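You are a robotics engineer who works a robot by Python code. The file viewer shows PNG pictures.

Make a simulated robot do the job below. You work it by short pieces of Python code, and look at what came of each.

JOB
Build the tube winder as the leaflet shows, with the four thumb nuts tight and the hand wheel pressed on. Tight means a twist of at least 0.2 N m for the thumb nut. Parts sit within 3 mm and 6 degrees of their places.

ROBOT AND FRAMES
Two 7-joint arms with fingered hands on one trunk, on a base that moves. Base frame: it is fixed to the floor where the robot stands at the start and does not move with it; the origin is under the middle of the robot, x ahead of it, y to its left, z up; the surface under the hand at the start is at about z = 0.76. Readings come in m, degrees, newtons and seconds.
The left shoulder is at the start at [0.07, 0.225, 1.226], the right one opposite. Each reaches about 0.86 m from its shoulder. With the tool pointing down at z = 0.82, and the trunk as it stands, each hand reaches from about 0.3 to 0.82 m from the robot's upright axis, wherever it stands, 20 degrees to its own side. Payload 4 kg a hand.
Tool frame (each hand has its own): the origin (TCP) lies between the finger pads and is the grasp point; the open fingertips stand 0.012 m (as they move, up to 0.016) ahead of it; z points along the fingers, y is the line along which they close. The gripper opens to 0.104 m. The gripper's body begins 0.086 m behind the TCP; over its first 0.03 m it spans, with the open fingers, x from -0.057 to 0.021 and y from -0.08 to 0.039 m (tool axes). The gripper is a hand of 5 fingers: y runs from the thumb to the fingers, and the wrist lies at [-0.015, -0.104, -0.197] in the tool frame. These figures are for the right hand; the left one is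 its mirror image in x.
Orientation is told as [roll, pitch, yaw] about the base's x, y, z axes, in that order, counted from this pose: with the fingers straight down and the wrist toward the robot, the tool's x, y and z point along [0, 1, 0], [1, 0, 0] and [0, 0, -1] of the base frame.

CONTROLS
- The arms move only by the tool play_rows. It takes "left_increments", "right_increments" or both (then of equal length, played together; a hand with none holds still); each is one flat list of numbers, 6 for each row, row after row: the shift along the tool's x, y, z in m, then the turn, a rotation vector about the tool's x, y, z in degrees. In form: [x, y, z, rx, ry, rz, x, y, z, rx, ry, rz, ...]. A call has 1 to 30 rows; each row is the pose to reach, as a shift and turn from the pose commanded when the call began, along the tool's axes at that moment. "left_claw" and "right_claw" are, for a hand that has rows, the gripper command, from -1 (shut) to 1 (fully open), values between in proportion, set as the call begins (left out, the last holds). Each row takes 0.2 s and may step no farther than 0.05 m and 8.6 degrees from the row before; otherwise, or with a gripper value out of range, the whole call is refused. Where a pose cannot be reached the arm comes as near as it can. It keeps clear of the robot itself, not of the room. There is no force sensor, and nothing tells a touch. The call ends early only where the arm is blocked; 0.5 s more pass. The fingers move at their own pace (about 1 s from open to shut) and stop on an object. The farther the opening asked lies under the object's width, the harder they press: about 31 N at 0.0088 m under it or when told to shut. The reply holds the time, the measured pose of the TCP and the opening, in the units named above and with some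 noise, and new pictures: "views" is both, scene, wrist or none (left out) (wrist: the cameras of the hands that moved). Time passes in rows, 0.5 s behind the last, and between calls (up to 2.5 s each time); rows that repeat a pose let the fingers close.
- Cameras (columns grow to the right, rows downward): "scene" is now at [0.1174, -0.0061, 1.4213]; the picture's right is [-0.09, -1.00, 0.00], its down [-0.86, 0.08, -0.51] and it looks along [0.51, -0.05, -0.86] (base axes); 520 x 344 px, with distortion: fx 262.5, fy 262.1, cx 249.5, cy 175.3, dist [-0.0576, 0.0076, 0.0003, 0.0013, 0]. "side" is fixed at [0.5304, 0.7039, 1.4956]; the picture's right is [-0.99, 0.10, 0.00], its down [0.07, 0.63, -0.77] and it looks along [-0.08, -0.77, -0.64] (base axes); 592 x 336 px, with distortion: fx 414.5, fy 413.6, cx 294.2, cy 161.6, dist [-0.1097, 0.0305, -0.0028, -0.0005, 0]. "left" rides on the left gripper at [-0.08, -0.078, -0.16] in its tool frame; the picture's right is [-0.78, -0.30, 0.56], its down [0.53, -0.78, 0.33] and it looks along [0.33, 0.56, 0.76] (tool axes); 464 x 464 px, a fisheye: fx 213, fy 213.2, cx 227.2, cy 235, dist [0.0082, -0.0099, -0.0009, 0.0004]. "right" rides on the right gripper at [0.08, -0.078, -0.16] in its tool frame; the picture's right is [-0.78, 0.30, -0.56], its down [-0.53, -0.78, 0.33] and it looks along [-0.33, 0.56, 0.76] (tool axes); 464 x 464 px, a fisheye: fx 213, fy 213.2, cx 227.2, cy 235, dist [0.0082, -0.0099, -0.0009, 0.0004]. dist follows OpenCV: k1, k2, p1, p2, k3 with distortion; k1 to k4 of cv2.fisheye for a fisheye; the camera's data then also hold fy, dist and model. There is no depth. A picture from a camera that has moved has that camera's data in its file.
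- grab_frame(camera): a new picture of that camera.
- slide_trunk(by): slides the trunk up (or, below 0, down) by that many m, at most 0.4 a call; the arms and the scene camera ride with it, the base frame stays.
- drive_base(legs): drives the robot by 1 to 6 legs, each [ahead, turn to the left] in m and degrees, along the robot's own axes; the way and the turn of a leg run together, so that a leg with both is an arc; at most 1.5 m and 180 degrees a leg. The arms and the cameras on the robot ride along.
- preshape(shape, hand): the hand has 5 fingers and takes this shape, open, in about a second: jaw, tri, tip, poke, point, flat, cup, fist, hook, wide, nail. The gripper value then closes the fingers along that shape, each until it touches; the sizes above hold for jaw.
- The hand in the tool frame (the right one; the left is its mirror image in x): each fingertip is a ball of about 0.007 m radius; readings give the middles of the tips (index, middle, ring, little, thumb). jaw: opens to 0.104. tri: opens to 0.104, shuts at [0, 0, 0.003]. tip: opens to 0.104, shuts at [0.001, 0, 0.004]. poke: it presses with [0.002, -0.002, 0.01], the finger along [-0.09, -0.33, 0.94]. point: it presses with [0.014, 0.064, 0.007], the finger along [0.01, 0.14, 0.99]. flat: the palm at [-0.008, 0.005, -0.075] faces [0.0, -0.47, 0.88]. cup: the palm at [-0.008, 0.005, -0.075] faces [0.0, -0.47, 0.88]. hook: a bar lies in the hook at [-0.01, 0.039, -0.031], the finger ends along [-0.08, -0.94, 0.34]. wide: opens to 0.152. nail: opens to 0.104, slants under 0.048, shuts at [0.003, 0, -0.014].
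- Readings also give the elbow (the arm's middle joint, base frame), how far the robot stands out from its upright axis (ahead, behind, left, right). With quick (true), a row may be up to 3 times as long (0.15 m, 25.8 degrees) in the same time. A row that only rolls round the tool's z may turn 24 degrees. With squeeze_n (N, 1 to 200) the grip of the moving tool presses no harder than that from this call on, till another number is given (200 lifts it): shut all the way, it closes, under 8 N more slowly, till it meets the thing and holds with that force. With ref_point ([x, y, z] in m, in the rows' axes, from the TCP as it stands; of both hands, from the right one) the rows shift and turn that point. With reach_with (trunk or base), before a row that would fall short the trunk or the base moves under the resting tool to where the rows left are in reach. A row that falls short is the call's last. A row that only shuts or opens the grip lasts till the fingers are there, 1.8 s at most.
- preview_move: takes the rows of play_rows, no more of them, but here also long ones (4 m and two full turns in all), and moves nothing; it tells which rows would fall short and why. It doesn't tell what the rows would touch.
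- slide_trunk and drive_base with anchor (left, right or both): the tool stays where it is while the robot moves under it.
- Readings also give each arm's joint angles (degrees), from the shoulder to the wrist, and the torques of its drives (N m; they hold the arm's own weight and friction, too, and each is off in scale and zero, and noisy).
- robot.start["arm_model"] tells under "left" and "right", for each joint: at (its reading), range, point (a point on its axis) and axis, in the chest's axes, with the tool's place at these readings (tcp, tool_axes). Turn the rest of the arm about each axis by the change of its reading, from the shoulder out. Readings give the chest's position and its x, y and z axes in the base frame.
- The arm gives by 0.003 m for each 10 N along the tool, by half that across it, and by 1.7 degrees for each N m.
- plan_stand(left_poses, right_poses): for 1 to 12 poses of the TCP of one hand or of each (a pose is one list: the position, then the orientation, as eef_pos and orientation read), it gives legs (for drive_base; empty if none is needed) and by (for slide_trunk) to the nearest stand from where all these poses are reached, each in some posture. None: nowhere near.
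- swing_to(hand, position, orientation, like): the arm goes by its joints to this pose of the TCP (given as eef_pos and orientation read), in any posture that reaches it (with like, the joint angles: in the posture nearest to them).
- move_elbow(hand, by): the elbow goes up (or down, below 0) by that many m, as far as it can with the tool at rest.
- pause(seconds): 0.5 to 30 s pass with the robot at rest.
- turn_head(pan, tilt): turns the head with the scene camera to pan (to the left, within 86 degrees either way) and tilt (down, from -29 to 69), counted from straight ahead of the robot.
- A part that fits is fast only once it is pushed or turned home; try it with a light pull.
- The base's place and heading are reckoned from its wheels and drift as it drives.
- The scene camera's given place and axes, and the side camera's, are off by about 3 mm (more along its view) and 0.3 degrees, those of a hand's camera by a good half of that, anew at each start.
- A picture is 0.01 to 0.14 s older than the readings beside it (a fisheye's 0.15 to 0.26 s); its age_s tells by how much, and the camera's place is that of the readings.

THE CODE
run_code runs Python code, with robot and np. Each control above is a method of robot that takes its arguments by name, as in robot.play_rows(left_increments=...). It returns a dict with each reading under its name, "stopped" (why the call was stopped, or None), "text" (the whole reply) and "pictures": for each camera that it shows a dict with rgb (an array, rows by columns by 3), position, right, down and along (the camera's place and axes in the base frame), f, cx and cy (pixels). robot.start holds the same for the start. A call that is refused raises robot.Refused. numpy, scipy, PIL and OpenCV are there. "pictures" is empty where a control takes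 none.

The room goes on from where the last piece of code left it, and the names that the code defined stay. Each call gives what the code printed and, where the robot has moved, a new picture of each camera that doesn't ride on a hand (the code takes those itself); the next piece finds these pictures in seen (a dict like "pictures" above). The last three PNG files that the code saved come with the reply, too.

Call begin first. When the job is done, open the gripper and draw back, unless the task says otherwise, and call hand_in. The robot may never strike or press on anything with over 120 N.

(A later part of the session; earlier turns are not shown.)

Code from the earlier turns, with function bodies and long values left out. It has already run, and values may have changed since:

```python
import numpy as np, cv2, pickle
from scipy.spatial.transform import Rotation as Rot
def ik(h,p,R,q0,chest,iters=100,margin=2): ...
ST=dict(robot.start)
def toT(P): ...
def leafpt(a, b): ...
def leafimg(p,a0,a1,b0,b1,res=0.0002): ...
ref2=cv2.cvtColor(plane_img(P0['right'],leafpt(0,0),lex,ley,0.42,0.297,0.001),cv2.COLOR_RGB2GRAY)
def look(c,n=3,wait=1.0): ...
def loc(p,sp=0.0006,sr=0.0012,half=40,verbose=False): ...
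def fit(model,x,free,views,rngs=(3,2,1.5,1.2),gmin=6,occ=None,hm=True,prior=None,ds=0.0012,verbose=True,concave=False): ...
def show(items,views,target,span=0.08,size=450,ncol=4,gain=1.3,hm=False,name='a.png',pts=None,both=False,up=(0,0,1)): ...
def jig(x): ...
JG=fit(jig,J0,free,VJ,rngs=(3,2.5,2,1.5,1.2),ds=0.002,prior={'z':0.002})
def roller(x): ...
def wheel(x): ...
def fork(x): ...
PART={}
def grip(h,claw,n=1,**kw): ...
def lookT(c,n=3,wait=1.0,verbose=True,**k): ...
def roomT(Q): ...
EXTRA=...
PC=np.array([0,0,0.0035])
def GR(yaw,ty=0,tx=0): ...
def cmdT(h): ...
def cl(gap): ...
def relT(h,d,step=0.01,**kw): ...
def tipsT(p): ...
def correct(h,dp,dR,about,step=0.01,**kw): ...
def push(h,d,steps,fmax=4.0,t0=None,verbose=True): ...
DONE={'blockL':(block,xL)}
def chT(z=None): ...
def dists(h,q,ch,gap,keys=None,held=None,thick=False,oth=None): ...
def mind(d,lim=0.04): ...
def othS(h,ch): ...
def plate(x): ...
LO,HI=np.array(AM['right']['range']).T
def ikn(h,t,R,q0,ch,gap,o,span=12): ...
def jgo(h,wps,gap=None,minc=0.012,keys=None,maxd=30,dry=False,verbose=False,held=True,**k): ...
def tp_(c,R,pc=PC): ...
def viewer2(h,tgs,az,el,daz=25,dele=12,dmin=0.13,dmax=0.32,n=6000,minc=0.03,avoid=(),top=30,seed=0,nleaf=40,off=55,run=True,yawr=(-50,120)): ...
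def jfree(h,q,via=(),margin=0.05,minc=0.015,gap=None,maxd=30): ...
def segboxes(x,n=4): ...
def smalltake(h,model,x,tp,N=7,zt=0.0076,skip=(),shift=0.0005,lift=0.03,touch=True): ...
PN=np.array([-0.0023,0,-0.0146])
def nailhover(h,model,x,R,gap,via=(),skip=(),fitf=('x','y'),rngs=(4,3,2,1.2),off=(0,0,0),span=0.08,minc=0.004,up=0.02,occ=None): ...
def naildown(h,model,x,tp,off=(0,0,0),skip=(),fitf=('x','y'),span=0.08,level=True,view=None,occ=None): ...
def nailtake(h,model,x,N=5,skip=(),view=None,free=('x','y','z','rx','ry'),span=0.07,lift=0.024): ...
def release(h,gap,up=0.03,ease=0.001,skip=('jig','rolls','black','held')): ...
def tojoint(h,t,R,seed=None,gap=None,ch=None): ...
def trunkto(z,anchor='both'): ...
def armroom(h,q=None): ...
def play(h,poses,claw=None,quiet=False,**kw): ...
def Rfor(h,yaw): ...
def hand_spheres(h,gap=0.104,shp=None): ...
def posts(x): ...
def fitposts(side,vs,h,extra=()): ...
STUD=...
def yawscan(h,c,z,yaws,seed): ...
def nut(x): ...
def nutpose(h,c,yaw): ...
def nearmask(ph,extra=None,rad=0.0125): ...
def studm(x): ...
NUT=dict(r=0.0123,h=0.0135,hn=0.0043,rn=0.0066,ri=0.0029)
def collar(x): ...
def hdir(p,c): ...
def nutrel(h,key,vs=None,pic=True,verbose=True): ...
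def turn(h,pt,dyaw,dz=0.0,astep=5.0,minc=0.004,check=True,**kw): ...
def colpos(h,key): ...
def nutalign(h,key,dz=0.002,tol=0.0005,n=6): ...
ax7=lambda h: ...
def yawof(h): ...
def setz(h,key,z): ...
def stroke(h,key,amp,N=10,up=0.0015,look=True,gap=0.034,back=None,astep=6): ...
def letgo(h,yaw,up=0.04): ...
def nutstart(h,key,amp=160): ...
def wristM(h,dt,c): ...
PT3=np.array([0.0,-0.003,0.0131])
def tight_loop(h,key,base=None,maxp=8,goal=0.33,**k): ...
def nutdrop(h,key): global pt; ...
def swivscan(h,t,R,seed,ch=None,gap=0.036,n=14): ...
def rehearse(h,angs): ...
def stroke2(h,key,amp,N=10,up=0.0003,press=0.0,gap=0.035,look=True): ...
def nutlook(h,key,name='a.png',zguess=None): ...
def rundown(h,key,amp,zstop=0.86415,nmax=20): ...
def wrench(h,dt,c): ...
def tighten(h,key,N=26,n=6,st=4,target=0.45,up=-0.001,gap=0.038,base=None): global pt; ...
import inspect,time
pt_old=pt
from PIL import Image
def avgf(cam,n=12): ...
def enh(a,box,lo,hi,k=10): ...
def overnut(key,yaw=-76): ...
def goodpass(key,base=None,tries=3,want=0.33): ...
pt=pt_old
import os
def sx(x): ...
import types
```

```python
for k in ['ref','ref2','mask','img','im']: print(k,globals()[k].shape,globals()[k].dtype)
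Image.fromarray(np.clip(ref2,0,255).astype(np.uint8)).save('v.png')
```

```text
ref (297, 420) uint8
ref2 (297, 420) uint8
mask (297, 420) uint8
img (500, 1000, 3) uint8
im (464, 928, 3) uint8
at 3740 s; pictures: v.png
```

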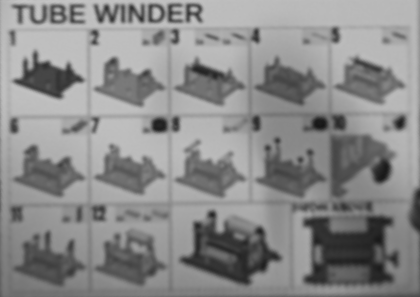

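```python
import re,glob
SRC={}
for fn in ['lib.py']+['lib%d.py'%i for i in range(2,15)]:
    s=open(fn).read()
    for m in re.finditer(r'^def (\w+)\(.*?(?=^\S)',s+'\nX',re.S|re.M): SRC[m.group(1)]=(fn,m.group(0))
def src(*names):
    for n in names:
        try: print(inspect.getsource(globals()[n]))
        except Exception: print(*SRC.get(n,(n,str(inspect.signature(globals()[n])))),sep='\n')
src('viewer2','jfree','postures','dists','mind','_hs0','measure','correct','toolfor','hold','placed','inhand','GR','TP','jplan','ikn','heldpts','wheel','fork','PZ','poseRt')
```

```text
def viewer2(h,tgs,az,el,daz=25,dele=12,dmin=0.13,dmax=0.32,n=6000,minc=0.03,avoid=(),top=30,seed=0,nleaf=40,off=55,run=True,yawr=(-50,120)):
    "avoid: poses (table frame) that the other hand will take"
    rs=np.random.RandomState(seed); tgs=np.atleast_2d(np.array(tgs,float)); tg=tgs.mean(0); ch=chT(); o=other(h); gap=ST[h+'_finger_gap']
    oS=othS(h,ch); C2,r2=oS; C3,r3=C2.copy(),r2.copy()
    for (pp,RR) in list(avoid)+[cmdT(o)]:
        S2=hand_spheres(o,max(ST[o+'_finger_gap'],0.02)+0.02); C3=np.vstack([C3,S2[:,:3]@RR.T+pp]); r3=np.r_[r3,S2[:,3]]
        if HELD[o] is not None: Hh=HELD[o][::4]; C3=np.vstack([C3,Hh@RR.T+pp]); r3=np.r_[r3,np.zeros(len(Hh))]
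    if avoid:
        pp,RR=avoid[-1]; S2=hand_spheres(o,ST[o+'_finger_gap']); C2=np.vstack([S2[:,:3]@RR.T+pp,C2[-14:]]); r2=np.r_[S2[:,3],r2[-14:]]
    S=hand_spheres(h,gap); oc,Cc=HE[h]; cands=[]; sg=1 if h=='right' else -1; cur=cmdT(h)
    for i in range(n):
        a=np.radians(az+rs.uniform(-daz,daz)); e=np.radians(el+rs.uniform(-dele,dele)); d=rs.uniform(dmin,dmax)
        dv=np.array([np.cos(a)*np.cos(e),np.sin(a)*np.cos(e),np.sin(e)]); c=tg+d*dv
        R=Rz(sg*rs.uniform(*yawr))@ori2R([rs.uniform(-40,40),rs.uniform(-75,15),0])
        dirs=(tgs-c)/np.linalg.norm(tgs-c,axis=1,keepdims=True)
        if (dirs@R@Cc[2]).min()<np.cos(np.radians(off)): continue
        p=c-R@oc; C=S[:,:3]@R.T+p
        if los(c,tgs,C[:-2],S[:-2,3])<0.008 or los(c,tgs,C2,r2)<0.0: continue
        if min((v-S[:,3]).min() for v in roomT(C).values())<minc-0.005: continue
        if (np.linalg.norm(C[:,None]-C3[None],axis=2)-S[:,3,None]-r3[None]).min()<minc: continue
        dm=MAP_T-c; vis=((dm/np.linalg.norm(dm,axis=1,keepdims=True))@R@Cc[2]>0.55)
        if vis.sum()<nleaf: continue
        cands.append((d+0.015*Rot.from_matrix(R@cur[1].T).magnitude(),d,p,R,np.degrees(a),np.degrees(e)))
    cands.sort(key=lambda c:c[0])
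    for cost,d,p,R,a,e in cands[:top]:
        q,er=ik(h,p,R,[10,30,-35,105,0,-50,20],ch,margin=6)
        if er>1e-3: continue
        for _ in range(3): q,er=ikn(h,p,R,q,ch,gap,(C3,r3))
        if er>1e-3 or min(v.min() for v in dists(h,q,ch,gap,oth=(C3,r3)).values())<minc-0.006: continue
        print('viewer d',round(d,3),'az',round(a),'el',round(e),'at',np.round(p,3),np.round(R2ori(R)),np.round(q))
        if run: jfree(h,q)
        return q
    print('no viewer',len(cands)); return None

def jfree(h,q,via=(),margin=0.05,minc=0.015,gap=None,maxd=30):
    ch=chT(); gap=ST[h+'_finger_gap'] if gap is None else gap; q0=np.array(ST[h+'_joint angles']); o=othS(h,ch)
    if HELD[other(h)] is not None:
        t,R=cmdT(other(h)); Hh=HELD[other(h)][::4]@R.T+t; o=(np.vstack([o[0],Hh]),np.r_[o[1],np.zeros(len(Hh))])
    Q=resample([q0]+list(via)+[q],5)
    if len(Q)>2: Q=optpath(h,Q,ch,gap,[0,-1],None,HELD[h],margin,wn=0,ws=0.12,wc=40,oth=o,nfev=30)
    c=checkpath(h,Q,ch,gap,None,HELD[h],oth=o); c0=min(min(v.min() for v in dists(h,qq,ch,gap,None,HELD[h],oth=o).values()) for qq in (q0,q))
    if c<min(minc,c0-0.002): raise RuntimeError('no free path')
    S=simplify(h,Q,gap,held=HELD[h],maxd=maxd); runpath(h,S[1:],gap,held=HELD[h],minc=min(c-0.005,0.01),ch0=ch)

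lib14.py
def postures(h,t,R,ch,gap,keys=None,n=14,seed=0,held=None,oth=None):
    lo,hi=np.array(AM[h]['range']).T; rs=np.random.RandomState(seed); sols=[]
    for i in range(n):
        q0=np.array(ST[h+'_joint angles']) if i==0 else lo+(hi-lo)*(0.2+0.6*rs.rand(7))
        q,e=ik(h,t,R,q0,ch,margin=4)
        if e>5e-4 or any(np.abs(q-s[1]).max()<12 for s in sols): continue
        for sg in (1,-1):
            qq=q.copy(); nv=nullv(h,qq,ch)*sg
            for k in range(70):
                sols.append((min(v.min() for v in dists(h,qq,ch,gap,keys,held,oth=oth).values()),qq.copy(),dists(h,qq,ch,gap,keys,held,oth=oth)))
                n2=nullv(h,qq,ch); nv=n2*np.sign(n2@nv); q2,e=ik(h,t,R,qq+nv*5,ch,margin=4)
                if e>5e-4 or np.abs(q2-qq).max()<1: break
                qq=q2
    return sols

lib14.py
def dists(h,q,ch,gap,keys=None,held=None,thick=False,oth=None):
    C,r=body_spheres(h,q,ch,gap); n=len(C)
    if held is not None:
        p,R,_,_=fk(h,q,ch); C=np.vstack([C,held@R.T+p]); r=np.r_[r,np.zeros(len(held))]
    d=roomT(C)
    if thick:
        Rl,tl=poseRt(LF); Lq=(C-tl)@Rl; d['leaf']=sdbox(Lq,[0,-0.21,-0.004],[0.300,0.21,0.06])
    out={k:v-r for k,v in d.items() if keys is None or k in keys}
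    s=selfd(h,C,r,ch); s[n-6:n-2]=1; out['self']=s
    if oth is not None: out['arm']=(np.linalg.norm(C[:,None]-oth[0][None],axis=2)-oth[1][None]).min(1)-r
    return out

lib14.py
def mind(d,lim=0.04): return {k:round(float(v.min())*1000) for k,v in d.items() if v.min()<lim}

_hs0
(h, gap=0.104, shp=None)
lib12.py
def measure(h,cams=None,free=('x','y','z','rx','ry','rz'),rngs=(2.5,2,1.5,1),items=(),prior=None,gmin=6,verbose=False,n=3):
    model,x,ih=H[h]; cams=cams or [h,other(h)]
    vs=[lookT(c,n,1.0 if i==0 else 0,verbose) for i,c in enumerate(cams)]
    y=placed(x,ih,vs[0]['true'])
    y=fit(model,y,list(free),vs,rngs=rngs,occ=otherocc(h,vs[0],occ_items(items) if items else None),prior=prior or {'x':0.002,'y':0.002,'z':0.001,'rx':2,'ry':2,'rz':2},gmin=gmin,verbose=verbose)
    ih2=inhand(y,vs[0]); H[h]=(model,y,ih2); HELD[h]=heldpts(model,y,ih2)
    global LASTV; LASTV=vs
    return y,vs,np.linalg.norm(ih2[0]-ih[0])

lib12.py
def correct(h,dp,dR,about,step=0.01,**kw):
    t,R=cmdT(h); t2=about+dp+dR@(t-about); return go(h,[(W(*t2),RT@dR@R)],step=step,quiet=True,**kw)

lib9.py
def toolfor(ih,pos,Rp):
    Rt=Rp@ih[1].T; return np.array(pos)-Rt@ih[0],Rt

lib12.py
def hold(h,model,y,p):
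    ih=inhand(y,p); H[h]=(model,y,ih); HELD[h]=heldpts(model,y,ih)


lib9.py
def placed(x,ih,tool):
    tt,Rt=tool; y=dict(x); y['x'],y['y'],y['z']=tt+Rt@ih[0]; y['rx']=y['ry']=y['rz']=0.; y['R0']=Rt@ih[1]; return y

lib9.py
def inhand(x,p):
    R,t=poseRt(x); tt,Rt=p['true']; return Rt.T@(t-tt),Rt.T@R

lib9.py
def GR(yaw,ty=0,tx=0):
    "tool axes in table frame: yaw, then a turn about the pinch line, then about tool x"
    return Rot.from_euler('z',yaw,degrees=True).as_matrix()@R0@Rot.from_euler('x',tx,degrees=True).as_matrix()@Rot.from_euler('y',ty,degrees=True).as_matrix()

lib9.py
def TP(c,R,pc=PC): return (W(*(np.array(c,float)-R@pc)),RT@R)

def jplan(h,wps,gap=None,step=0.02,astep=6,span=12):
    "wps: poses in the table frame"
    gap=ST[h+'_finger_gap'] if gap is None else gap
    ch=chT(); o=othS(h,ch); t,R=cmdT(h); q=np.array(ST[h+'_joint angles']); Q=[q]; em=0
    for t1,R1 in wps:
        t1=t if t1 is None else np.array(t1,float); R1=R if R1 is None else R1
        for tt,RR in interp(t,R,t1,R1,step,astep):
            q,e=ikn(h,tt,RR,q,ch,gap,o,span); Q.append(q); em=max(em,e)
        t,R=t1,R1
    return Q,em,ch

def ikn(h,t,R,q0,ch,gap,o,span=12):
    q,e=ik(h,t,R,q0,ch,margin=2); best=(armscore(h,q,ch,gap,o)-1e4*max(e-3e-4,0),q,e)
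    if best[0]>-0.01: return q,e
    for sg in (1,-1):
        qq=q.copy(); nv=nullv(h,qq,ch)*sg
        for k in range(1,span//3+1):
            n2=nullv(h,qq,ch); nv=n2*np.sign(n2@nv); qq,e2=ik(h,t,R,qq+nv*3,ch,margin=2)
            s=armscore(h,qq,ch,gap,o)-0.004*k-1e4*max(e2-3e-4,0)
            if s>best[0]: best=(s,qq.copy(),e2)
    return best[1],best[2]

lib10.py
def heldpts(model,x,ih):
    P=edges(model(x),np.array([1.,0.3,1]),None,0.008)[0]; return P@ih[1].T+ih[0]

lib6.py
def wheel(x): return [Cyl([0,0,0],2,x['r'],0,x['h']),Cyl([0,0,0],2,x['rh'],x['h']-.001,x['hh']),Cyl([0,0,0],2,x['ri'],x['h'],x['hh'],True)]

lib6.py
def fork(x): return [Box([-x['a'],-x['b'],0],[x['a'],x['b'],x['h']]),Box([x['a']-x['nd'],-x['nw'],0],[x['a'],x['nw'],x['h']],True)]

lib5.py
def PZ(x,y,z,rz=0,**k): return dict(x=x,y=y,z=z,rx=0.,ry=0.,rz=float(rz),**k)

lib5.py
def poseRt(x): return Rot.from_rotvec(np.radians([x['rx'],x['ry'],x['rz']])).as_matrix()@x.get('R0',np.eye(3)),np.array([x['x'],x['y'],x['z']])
at 3740 s; pictures: none, as the robot has not moved
```

```python
jgo('left',[tp_([0.36,-0.08,0.96],GR(-70,3,0)),tp_([0.42,0.06,0.95],GR(-60,5,0))])
tg=[toT(leafpt(a,b)) for a,b in[(0.37,0.16),(0.35,0.24)]]
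print(np.round(tg,3))
q=viewer2('right',tg,180,40,daz=30,dele=20,dmin=0.12,dmax=0.2,n=12000,minc=0.025,run=False,off=50)
```

```text
path clearance mm {'jig': (33, 0)}
  end q [ 58.  58. -97. 126.  33. -42.  29.] elbow [0.29  0.435 1.247] ik 0.0
left at [0.42  0.06  0.953] [  5.  -0. -60.] q [56.7, 58.1, -94.6, 125.9, 33.2, -42.2, 28.6] chest 1.3496 {}
[[ 0.6   -0.363  0.881]
 [ 0.56  -0.343  0.811]]
viewer d 0.141 az 176 el 21 at [ 0.606 -0.462  0.871] [-19. -48.   4.] [  7.   5.  17.  66. -40.  18.  28.]
at 3741 s; pictures: scene, side
```

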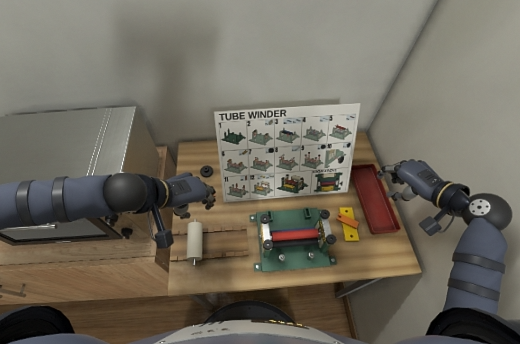

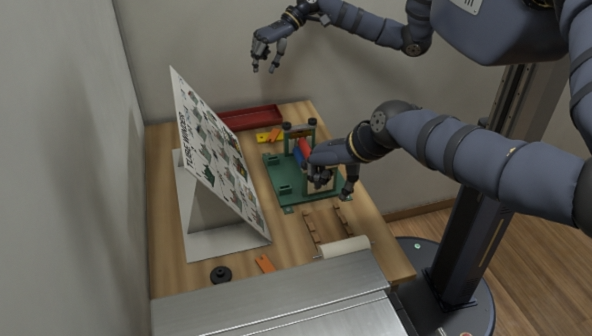

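```python
print(mind(dists('right',q,chT(),ST['right_finger_gap'],oth=othS('right',chT())),0.06))
jfree('right',q)
p0=look('right',10,1.0); p=loc(p0)
im=leafimg(p,0.17,0.42,0.11,0.297,0.0002)
Image.fromarray(np.clip(np.array(im)*1.2,0,255).astype(np.uint8)).save('v.png')
```

```text
{'leaf': 25, 'jig': 29, 'tray': 55}
path clearance mm {'rwall': (38, 0), 'leaf': (25, 19), 'jig': (29, 19)}
right at [ 0.606 -0.462  0.871] [-19.2 -48.4   4. ] q [6.4, 5.8, 16.5, 65.9, -37.2, 17.6, 26.5] chest 1.3491 {'leaf': 25, 'jig': 29}
at 3747 s; pictures: scene, side, v.png
```

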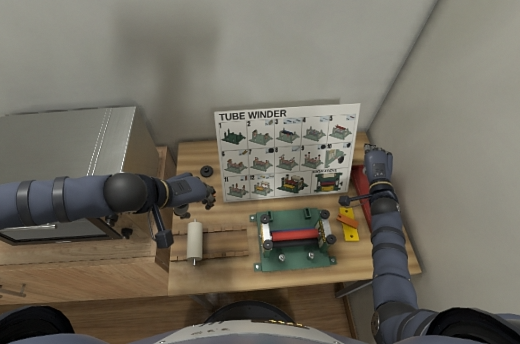

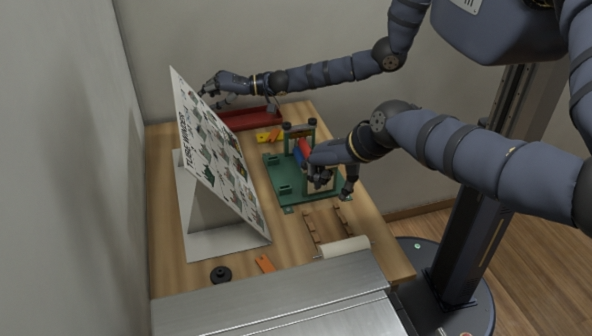

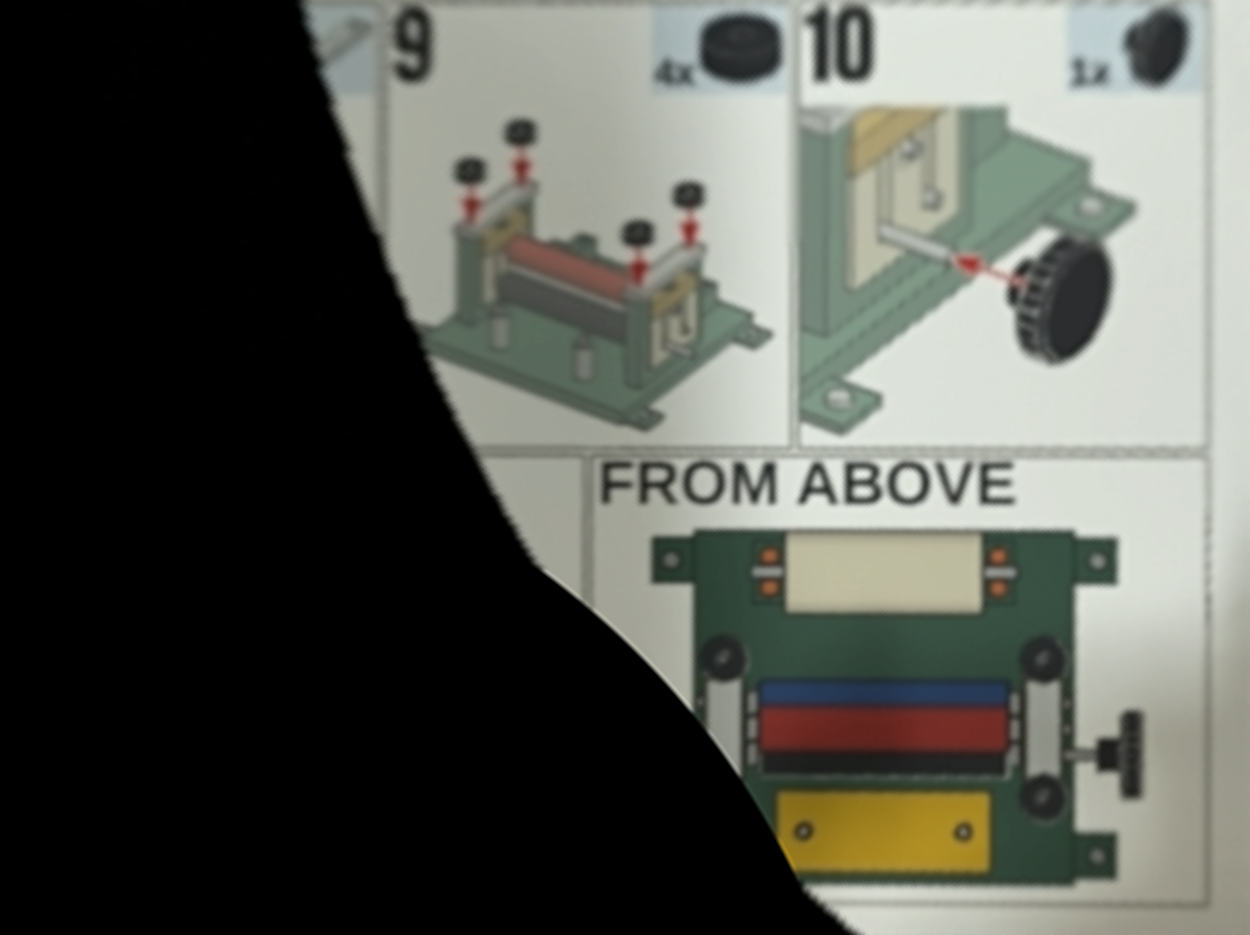

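```python
jfree('right',tojoint('right',*tp_([0.44,-0.42,0.97],GR(20,0,-20)),seed=[-10,14,30,113,58,-70,-47]))
tg=[toT(leafpt(a,b)) for a,b in[(0.06,0.245),(0.2,0.245)]]
print(np.round(tg,3))
q=viewer2('left',tg,180,40,daz=30,dele=20,dmin=0.12,dmax=0.2,n=16000,minc=0.025,run=False,off=50)
print(mind(dists('left',q,chT(),ST['left_finger_gap'],oth=othS('left',chT())),0.06))
```

```text
right ik 0.0 [  2.  -2.  43. 113.  48. -86. -59.] {'rwall': 38}
path clearance mm {'rwall': (38, 20), 'leaf': (25, 0), 'jig': (30, 0)}
  dt 1.3 chest 1.3495 elbow mm 41 err [-0.3 -0.  -1.1] {}
  dt 1.3 chest 1.3496 elbow mm 83 err [ 0.1 -0.5  0. ] {}
right at [ 0.439 -0.42   0.973] [  0. -20.  20.] q [-7.5, 9.6, 32.7, 113.3, 56.5, -73.3, -49.8] chest 1.3496 {}
[[ 0.558 -0.053  0.807]
 [ 0.558 -0.193  0.807]]
viewer d 0.183 az 210 el 55 at [ 0.492 -0.035  0.824] [19.  7. 16.] [ 24.  -1. -55.  73. -15. -94.  64.]
{'table': 46, 'leaf': 20, 'gus': 35, 'jig': 45, 'rolls': 50, 'self': 30}
at 3752 s; pictures: scene, side
```

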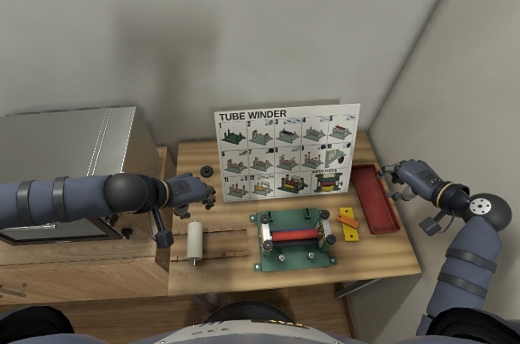

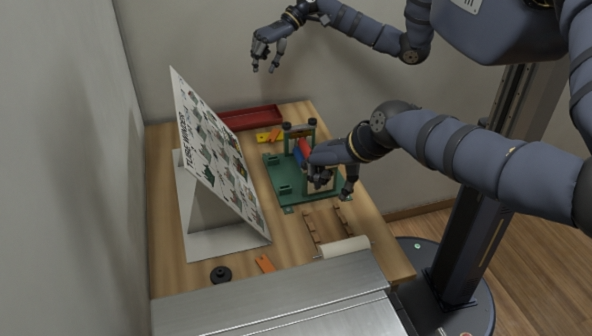

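```python
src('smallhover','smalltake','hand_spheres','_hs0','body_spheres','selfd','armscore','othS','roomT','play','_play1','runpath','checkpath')
print(PC,PN,PT3,pt)
for shp in('tip','tri','nail'):
    S=hand_spheres('right',0.03,shp); print(shp,len(S)); print(np.round(S[[11,23,35,47,58]]*1000,1) if len(S)>58 else '')
```

```text
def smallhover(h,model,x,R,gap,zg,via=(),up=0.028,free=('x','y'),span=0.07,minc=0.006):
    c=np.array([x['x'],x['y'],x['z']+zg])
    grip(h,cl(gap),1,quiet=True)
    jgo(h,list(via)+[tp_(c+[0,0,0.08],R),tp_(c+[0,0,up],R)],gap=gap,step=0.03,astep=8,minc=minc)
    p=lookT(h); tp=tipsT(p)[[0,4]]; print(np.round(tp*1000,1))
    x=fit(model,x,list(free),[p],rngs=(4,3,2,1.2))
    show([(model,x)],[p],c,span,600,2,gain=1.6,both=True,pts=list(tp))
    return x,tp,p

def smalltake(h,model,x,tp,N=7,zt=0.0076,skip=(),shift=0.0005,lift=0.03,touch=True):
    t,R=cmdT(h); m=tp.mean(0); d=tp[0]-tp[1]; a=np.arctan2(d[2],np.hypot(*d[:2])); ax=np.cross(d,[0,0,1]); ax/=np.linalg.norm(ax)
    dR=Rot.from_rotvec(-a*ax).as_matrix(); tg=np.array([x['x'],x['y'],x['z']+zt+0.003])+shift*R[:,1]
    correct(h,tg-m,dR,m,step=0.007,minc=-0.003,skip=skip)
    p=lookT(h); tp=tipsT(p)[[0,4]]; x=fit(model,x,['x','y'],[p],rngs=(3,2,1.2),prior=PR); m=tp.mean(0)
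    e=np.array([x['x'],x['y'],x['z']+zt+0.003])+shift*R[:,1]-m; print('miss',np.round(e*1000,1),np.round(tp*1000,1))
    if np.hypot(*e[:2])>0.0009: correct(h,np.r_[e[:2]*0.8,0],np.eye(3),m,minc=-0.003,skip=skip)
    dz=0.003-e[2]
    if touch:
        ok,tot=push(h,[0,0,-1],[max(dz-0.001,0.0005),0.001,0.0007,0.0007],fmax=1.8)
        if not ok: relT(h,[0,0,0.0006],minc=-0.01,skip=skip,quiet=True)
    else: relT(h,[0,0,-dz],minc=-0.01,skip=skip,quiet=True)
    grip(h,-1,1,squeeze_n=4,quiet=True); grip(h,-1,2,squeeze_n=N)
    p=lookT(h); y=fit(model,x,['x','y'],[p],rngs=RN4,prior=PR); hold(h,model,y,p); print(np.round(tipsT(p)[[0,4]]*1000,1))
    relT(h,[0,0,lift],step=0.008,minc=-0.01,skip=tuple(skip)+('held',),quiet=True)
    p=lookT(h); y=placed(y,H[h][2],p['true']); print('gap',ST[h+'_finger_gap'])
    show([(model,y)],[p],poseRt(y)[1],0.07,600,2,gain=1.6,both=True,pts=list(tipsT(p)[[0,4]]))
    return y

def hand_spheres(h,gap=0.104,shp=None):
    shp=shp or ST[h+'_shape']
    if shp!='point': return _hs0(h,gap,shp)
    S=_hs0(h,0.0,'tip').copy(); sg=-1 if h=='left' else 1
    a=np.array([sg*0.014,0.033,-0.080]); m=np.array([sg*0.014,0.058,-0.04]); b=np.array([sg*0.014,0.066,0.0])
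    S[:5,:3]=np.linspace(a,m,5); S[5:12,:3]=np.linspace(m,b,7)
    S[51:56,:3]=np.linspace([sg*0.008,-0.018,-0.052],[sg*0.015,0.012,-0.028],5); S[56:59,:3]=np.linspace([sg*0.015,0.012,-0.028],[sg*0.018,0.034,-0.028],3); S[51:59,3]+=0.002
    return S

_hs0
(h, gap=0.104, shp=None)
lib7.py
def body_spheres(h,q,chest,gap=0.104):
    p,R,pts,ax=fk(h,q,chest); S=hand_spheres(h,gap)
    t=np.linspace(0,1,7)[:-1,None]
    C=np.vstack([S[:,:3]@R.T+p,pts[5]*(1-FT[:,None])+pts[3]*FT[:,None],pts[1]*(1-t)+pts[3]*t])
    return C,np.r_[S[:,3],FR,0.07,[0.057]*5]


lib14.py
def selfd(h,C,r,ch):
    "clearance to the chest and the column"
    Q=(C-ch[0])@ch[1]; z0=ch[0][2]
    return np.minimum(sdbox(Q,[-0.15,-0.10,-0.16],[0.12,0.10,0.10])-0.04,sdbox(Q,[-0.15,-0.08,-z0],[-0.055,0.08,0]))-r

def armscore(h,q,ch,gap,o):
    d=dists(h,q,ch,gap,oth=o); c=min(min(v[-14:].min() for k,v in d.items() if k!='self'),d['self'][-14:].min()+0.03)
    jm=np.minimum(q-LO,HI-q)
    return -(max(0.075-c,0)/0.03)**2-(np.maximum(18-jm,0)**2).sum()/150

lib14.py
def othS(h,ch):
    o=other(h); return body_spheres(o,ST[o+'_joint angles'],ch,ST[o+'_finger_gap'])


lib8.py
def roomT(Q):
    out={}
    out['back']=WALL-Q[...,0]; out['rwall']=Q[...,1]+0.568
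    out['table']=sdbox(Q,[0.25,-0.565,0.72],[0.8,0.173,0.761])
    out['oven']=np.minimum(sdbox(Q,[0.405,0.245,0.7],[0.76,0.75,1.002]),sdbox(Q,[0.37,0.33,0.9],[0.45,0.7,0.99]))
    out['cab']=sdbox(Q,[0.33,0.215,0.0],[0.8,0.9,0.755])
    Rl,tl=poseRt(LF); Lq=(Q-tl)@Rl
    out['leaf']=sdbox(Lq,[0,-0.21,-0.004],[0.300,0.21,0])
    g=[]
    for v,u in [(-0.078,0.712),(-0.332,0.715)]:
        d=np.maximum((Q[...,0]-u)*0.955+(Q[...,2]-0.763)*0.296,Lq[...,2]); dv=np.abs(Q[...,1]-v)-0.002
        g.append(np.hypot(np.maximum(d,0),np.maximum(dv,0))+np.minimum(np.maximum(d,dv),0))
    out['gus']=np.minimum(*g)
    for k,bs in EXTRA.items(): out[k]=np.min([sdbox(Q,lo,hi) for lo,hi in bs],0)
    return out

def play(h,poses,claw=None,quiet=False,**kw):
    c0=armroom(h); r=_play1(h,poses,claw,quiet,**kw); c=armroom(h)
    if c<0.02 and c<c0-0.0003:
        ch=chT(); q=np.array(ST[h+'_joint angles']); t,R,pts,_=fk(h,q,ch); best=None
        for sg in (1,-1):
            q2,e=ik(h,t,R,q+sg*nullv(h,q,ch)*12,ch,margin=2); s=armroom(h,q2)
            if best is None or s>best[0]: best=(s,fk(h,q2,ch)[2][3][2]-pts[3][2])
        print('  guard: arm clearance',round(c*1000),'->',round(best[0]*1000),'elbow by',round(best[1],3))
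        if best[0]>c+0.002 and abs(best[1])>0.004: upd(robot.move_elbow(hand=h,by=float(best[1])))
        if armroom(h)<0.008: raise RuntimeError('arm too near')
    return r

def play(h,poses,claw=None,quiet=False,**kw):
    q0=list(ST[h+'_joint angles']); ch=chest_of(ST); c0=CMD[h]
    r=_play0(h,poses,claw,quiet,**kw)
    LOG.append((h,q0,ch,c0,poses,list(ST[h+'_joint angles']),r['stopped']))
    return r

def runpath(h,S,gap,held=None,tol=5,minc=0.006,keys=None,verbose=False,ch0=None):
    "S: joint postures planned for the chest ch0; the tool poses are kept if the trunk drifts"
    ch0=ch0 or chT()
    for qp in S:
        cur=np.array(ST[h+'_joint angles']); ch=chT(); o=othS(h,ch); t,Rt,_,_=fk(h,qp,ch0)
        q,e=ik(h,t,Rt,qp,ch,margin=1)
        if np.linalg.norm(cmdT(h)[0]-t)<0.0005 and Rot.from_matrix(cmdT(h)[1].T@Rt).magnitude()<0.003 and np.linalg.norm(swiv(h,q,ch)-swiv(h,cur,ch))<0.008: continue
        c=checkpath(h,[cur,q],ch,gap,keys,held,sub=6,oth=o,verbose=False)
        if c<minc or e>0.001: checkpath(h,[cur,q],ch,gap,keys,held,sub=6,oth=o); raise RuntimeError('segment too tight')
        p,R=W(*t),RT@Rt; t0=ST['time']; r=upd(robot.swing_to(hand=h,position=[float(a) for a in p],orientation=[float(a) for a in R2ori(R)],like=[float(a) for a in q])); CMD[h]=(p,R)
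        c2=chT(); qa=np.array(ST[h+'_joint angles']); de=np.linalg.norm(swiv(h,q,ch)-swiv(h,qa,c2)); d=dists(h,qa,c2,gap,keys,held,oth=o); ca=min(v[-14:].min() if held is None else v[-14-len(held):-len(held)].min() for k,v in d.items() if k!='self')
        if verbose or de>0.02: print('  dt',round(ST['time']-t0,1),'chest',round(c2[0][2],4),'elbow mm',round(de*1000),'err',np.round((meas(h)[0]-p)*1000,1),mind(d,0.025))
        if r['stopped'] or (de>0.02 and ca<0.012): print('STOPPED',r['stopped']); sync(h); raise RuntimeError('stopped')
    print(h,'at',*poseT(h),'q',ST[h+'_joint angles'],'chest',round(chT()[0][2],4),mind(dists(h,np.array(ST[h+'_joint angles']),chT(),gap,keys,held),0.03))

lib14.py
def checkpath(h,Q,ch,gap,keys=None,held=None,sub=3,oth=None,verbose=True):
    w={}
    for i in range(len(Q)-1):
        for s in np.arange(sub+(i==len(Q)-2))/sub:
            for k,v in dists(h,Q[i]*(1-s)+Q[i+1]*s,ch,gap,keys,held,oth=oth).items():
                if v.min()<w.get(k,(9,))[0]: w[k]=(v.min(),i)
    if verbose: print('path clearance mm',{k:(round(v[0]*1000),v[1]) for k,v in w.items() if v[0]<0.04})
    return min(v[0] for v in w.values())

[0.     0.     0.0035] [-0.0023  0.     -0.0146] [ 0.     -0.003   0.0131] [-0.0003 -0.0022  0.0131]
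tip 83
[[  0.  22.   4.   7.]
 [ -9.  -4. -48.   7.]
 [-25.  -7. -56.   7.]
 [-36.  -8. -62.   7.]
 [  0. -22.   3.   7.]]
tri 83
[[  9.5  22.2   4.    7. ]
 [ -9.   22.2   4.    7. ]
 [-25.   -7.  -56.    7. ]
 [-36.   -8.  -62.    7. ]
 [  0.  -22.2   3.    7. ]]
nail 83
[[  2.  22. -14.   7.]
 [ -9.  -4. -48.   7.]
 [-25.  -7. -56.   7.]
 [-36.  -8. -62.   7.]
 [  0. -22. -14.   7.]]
at 3752 s; pictures: none, as the robot has not moved
```

```python
WH=dict(PART['wheel'][1])
def scanpose(h,t,R,gap,shp,skip=(),seeds=None,held=None,ch=None,oth=None):
    ch=ch or chT(); old=ST[h+'_shape']; ST[h+'_shape']=shp; best=None
    keys=[k for k in roomT(np.zeros((1,3))) if k not in skip]
    try:
        for s in seeds or [ST[h+'_joint angles'],[10,30,-35,105,0,-50,20],[10,10,20,100,20,-50,-20]]:
            q,e=ik(h,t,R,s,ch,margin=6)
            if e>1e-3: continue
            for _ in range(4): q,e=ikn(h,t,R,q,ch,gap,oth if oth is not None else (np.array([[9.,9,9]]),np.array([0.])))
            if e>1e-3: continue
            d=dists(h,q,ch,gap,keys,held,oth=oth); sc=min(v.min() for v in d.values())+0.0005*min(np.minimum(q-LO,HI-q).min(),20)
            if best is None or sc>best[0]: best=(sc,q,mind(d,0.045),round(np.minimum(q-LO,HI-q).min()))
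    finally: ST[h+'_shape']=old
    return best
c=np.array([WH['x'],WH['y'],0.777])
for yaw in(20,0,-20,-40,-60):
  for ty in (0,-15):
    b=scanpose('left',*tp_(c,GR(yaw,ty,0)),0.03,'tri',skip=('table','wheel'))
    print(yaw,ty,None if b is None else (np.round(b[1]),b[2],b[3]))
print()
c=np.array([0.3648,-0.335,0.8024])
for tx in(0,-15,-30):
  for lam in(0,15,30):
    b=scanpose('right',*tp_(c,GR(0,lam,tx)),0.05,'tip',skip=('black',))
    print(tx,lam,None if b is None else (np.round(b[1]),b[2],b[3]), np.round(GR(0,lam,tx)[:,2],2))
```

```text
20 0 (array([ 29.,   1., -26.,  51., -19., -53.,  59.]), {'leaf': 7, 'gus': 21, 'self': 44}, 24)
20 -15 (array([ 21.,   0., -12.,  58., -11., -41.,  48.]), {'leaf': 29, 'self': 39}, 23)
0 0 (array([ 25.,   0., -15.,  54.,  -8., -44.,  25.]), {'leaf': 36, 'self': 42}, 23)
0 -15 (array([ 23.,  -3.,   3.,  54.,  11., -40.,   0.]), {'self': 32}, 20)
-20 0 (array([  63.,   20., -119.,   53.,   35.,  -18.,   74.]), {}, 28)
-20 -15 (array([ 32.,  -9.,  28.,  44.,  16., -50., -43.]), {'oven': 45, 'self': 29}, 14)
-40 0 (array([  65.,   18., -125.,   45.,  135.,   -7.,  -36.]), {'oven': 40}, 22)
-40 -15 (array([ 45.,  -1.,  32.,  19.,  20., -53., -66.]), {'oven': 25}, 17)
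-60 0 (array([ 41.,  -3.,  19.,  29.,  24., -56., -82.]), {'oven': 44}, 20)
-60 -15 None

0 0 (array([-21.,  34., -15., 109.,   8., -44.,  27.]), {'table': 34, 'jig': 21, 'plate': 24}, 35) [ 0.  0. -1.]
0 15 (array([-20.,   4.,  18., 104.,  38., -57., -26.]), {'table': 34, 'jig': 35, 'plate': 24}, 27) [ 0.    0.26 -0.97]
0 30 (array([-17.,   8.,  22.,  95.,  58., -62., -30.]), {'table': 34, 'jig': 35, 'plate': 24}, 31) [ 0.    0.5  -0.87]
-15 0 (array([-29.,  32., -14., 107., -16., -24.,  45.]), {'table': 27, 'jig': 24, 'plate': 32}, 37) [ 0.26  0.   -0.97]
-15 15 (array([-28.,  36., -11., 101.,  38., -12.,   6.]), {'table': 27, 'jig': 35, 'plate': 32}, 38) [ 0.25  0.26 -0.93]
-15 30 (array([-23.,  11.,  18.,  91.,  81., -48., -51.]), {'table': 27, 'jig': 35, 'plate': 32}, 34) [ 0.22  0.5  -0.84]
-30 0 (array([-34.,  14.,   0.,  99., -35.,   3.,  47.]), {'table': 19, 'jig': 21, 'plate': 35}, 32) [ 0.5   0.   -0.87]
-30 15 (array([-31.,  30.,  -9.,  93.,  -7.,  12.,  42.]), {'table': 19, 'jig': 34, 'plate': 35}, 35) [ 0.48  0.26 -0.84]
-30 30 (array([-24.,  10.,  18.,  83., 108., -48., -83.]), {'table': 19, 'jig': 34, 'plate': 35}, 33) [ 0.43  0.5  -0.75]
at 3752 s; pictures: none, as the robot has not moved
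```

```python
print(ST['left_shape'])
grip('left',cl(0.030),1,quiet=True)
c=np.array([WH['x'],WH['y'],0.777]); R=GR(-5,-3,0)
q=tojoint('left',*tp_(c+[-0.02,0.01,0.08],R),seed=[25,0,-15,54,-8,-44,25])
jfree('left',q)
jgo('left',[tp_(c+[0,0,0.05],R),tp_(c+[0,0,0.025],R)],minc=0.006)
p=lookT('left',5); tp=tipsT(p)[[0,1,4]]; print(np.round(tp*1000,1))
WH=fit(wheel,WH,['x','y'],[p],rngs=(4,3,2,1.2)); print(sx(WH))
show([(wheel,WH)],[p],c,0.08,600,2,gain=2.0,both=True,pts=list(tp))
```

```text
tri
left ik 0.0 [ 18.   2.  -9.  78.   2. -59.  10.] {}
path clearance mm {}
left at [0.634 0.073 0.86 ] [-3. -0. -5.] q [18.5, 2.3, -9.7, 78.2, 2.0, -59.0, 10.2] chest 1.3495 {}
path clearance mm {'table': (33, 3), 'wheel': (17, 3), 'self': (38, 3)}
  end q [ 23.  -1.  -8.  61.  -0. -47.   9.] elbow [0.253 0.162 1.054] ik 0.0
left at [0.654 0.063 0.805] [-3. -0. -5.] q [23.2, -0.2, -9.0, 61.2, 0.2, -47.1, 10.0] chest 1.349 {'wheel': 18}
loc left 23 med 0.087 d [-0.1  -0.21 -0.51] [-0.02  0.05 -0.05] tool-cmd(T) mm [ 0.19  0.4  -0.51] [-0.02  0.05  0.03]
[[675.5  54.5 800.9]
 [677.3  70.8 800.4]
 [631.9  66.1 802. ]]
fit n 165 med 0.28 x=653.89(0.19) y=62.71(0.18)
{'x': 0.6539, 'y': 0.0627, 'z': 0.761, 'rx': 0.0, 'ry': 0.0, 'rz': 0.0, 'r': 0.0229, 'h': 0.0076, 'rh': 0.008, 'hh': 0.0209, 'ri': 0.0034}
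at 3760 s; pictures: scene, side, a.png
```

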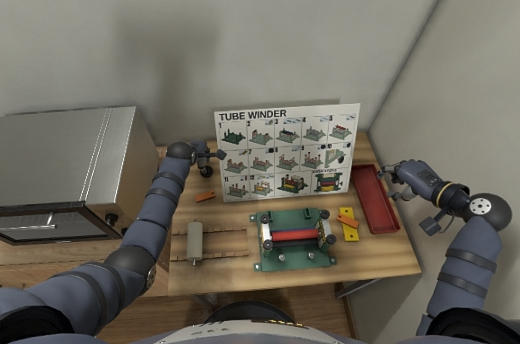

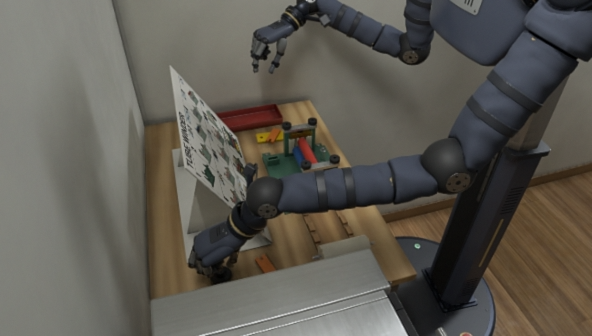

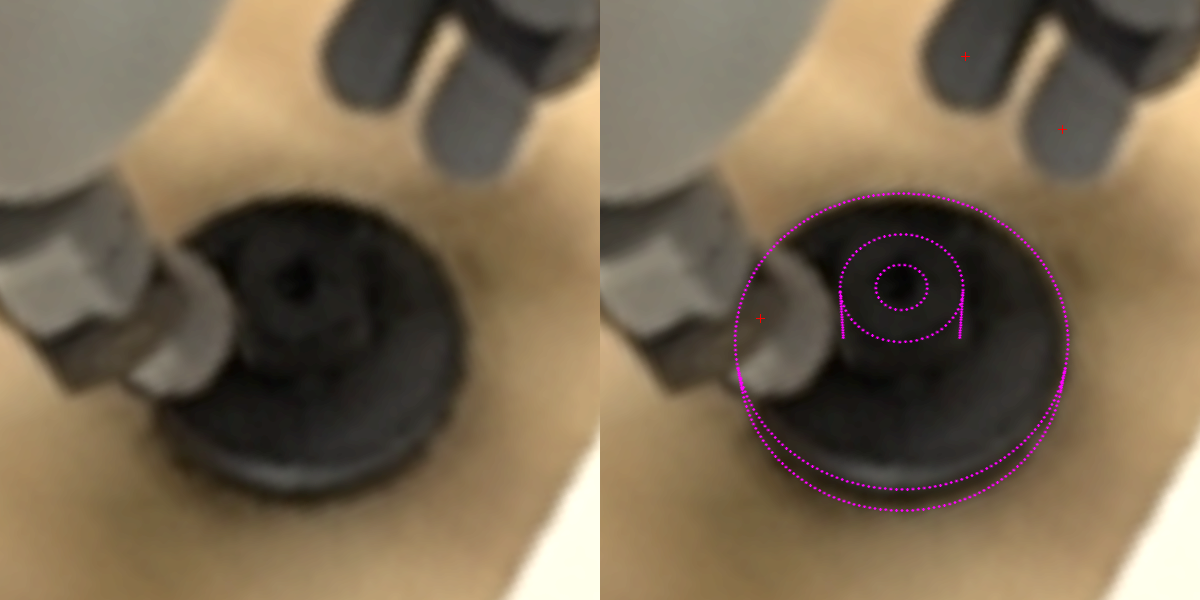

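```python
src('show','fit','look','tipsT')
p=lookT('left',20)
show([(wheel,WH)],[p],c,0.06,600,2,gain=5.0,both=True)
```

```text
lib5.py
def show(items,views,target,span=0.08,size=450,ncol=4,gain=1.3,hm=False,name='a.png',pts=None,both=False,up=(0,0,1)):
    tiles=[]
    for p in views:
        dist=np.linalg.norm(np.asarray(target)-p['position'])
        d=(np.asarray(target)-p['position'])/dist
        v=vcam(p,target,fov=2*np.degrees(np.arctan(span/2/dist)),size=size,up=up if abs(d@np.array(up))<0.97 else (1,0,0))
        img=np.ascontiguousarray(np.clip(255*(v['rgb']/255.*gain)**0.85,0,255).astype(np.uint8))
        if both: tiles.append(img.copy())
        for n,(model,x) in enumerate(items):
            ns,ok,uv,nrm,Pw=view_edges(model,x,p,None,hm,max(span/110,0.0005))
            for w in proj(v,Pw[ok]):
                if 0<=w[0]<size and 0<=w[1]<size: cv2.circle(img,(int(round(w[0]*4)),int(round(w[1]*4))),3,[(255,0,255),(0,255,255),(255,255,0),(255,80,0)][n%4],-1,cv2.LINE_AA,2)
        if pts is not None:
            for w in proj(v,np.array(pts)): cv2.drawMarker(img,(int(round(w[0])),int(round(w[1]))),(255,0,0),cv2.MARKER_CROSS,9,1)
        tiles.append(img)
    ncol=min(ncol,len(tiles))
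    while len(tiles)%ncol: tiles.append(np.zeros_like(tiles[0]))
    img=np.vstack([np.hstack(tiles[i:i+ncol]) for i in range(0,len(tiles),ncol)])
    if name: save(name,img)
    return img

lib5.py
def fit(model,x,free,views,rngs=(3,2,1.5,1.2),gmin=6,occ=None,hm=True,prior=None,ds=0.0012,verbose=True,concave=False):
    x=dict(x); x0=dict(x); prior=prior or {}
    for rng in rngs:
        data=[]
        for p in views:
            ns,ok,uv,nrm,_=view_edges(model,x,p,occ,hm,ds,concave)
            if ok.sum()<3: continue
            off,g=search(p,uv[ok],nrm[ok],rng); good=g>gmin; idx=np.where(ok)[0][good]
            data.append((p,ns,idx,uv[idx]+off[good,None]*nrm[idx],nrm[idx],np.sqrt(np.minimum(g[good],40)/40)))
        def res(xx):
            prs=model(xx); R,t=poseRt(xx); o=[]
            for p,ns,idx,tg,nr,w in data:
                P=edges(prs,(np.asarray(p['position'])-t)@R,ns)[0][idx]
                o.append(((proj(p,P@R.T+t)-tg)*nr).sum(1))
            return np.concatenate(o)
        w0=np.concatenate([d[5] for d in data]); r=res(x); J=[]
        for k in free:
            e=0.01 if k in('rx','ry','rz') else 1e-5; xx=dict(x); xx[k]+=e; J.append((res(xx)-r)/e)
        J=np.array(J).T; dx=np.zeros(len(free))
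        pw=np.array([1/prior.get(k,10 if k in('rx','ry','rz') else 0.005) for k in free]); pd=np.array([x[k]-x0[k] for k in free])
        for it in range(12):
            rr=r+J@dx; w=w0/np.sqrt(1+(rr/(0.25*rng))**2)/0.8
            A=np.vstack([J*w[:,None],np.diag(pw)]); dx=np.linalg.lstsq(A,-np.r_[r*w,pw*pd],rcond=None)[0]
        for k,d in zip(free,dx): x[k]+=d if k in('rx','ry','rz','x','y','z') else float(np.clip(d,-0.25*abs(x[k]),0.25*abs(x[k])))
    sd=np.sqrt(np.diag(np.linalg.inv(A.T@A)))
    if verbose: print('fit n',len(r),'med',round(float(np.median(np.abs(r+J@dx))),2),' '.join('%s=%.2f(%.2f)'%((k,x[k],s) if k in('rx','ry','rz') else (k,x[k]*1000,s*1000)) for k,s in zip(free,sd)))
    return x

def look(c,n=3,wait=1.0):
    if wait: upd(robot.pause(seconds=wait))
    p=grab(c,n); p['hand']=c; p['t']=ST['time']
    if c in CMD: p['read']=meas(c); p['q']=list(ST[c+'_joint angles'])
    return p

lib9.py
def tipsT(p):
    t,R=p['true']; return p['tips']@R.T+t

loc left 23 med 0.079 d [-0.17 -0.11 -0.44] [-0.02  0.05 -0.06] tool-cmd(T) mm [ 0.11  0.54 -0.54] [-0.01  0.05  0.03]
at 3761 s; pictures: scene, side, a.png
```

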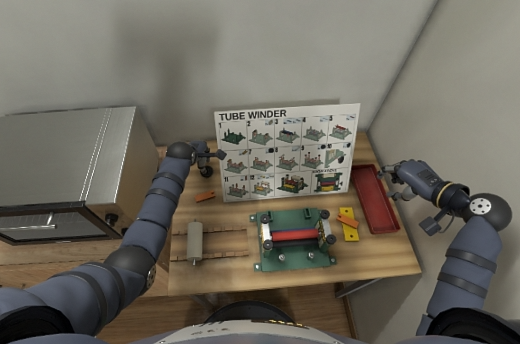

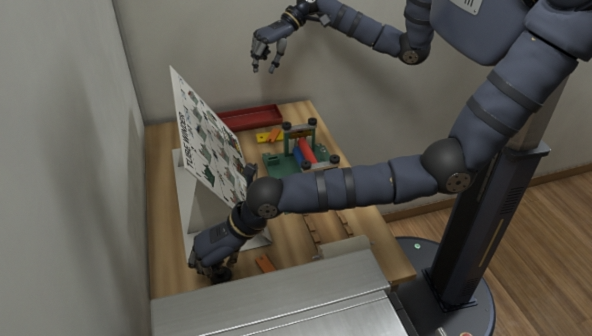

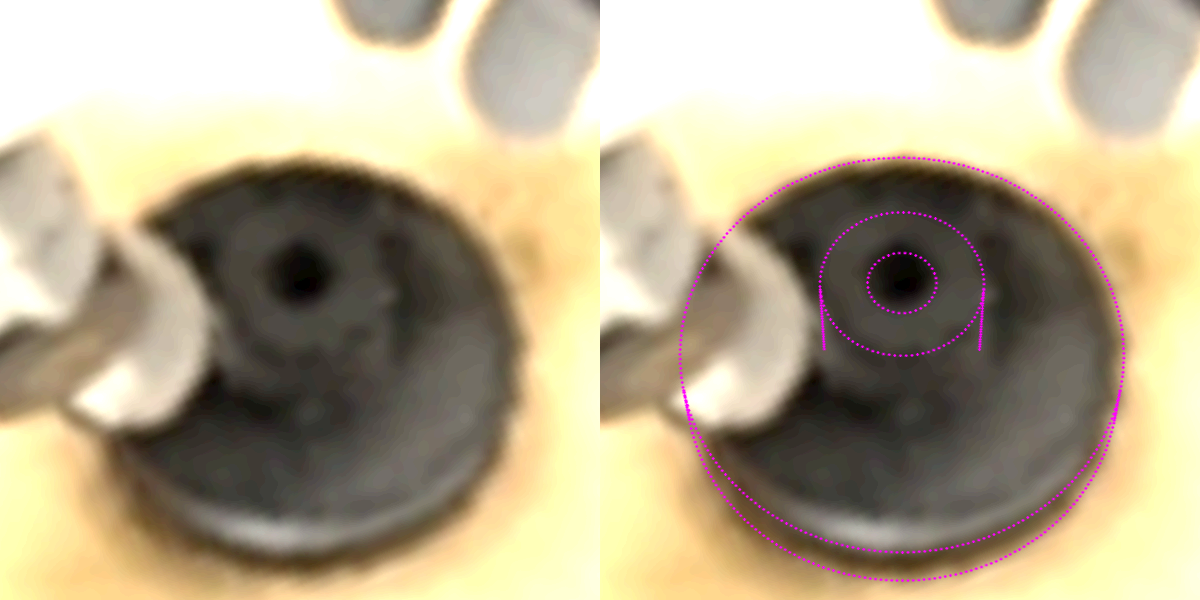

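```python
WH.update(h=0.0095,hh=0.0222,rh=0.0086,ri=0.003)
WH=fit(wheel,WH,['x','y','r'],[p],rngs=(2,1.5,1.2)); 
grip('left',cl(0.024),1,quiet=True)
p=lookT('left',3); tp=tipsT(p)[[0,1,4]]; m=(tp[0]+tp[1])/4+tp[2]/2; print(np.round(tp*1000,1))
t,R=cmdT('left')
n_=np.cross(tp[1]-tp[0],tp[2]-tp[0]); n_/=np.linalg.norm(n_)*np.sign(n_[2]); print('tips plane normal',np.round(n_,3))
dR=Rot.from_rotvec(np.cross(n_,[0,0,1])*0.7).as_matrix()
tg=np.array([WH['x'],WH['y'],0.761+0.0095+0.007+0.004])-0.001*R[:,1]*[1,1,0]
correct('left',tg-m,dR,m,step=0.007,minc=-0.003,skip=('wheel',))
p=lookT('left',3); tp=tipsT(p)[[0,1,4]]; m=(tp[0]+tp[1])/4+tp[2]/2; print(np.round(tp*1000,1),'miss',np.round((tg-m)*1000,1))
show([(wheel,WH)],[p],c,0.07,600,2,gain=3.0,both=True,pts=list(tp))
```

```text
fit n 167 med 0.24 x=653.37(0.20) y=62.21(0.19) r=22.33(0.15)
loc left 23 med 0.08 d [-0.17 -0.14 -0.43] [-0.02  0.05 -0.06] tool-cmd(T) mm [ 0.11  0.51 -0.53] [-0.01  0.05  0.03]
[[672.8  54.2 801.3]
 [673.9  71.2 801. ]
 [634.8  65.5 802. ]]
tips plane normal [0.024 0.016 1.   ]
loc left 18 med 0.062 d [0.54 1.66 0.49] [-0.06  0.    0.02] tool-cmd(T) mm [ 0.05 -0.19  0.79] [-0.15 -0.06 -0.  ]
[[671.   51.7 782.8]
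 [672.1  68.7 782.7]
 [633.1  63.  782.9]] miss [ 0.1  0.7 -1.3]
at 3765 s; pictures: scene, side, a.png
```

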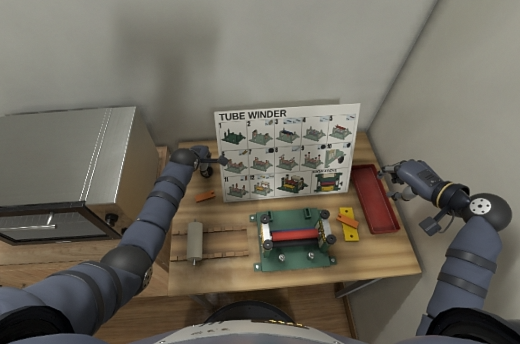

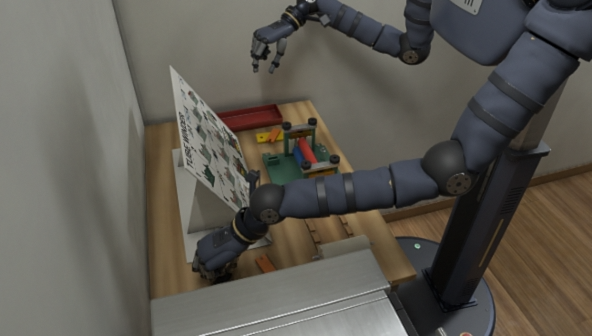

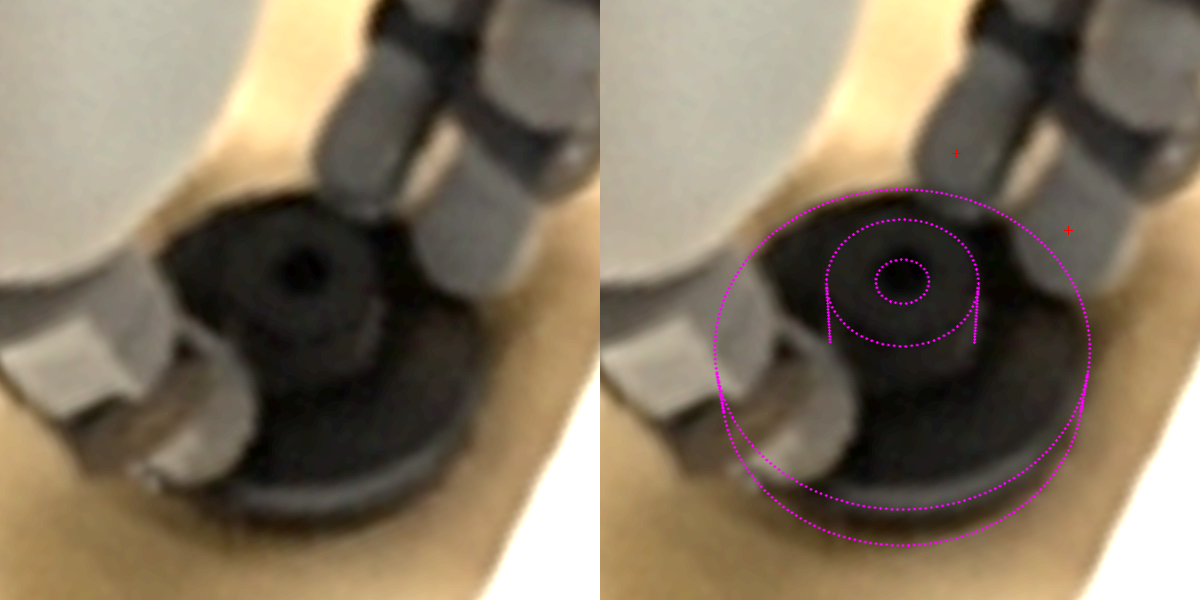

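```python
WH.update(x=0.6540,y=0.0631)
relT('left',[0.0006,0.0014,0],minc=-0.01,skip=('wheel',),quiet=True)
ok,tot=push('left',[0,0,-1],[0.003,0.001,0.001,0.0007,0.0007,0.0007],fmax=2.0)
p=lookT('left',3); tp=tipsT(p)[[0,1,4]]; print(np.round(tp*1000,1))
show([(wheel,WH)],[p],c,0.07,600,2,gain=3.0,both=True,pts=list(tp))
```

```text
3.0 mm F [ 1.8 -0.8 -4.8] lag [1.2 1.3 2.1] gap 0.0234
loc left 16 med 0.056 d [ 1.3  -0.31  0.06] [ 0.01 -0.03  0.  ] tool-cmd(T) mm [1.12 0.64 1.49] [-0.15 -0.08  0.03]
[[672.7  53.9 780.5]
 [673.8  70.9 780.4]
 [634.7  65.2 780.6]]
at 3769 s; pictures: scene, side, a.png
```

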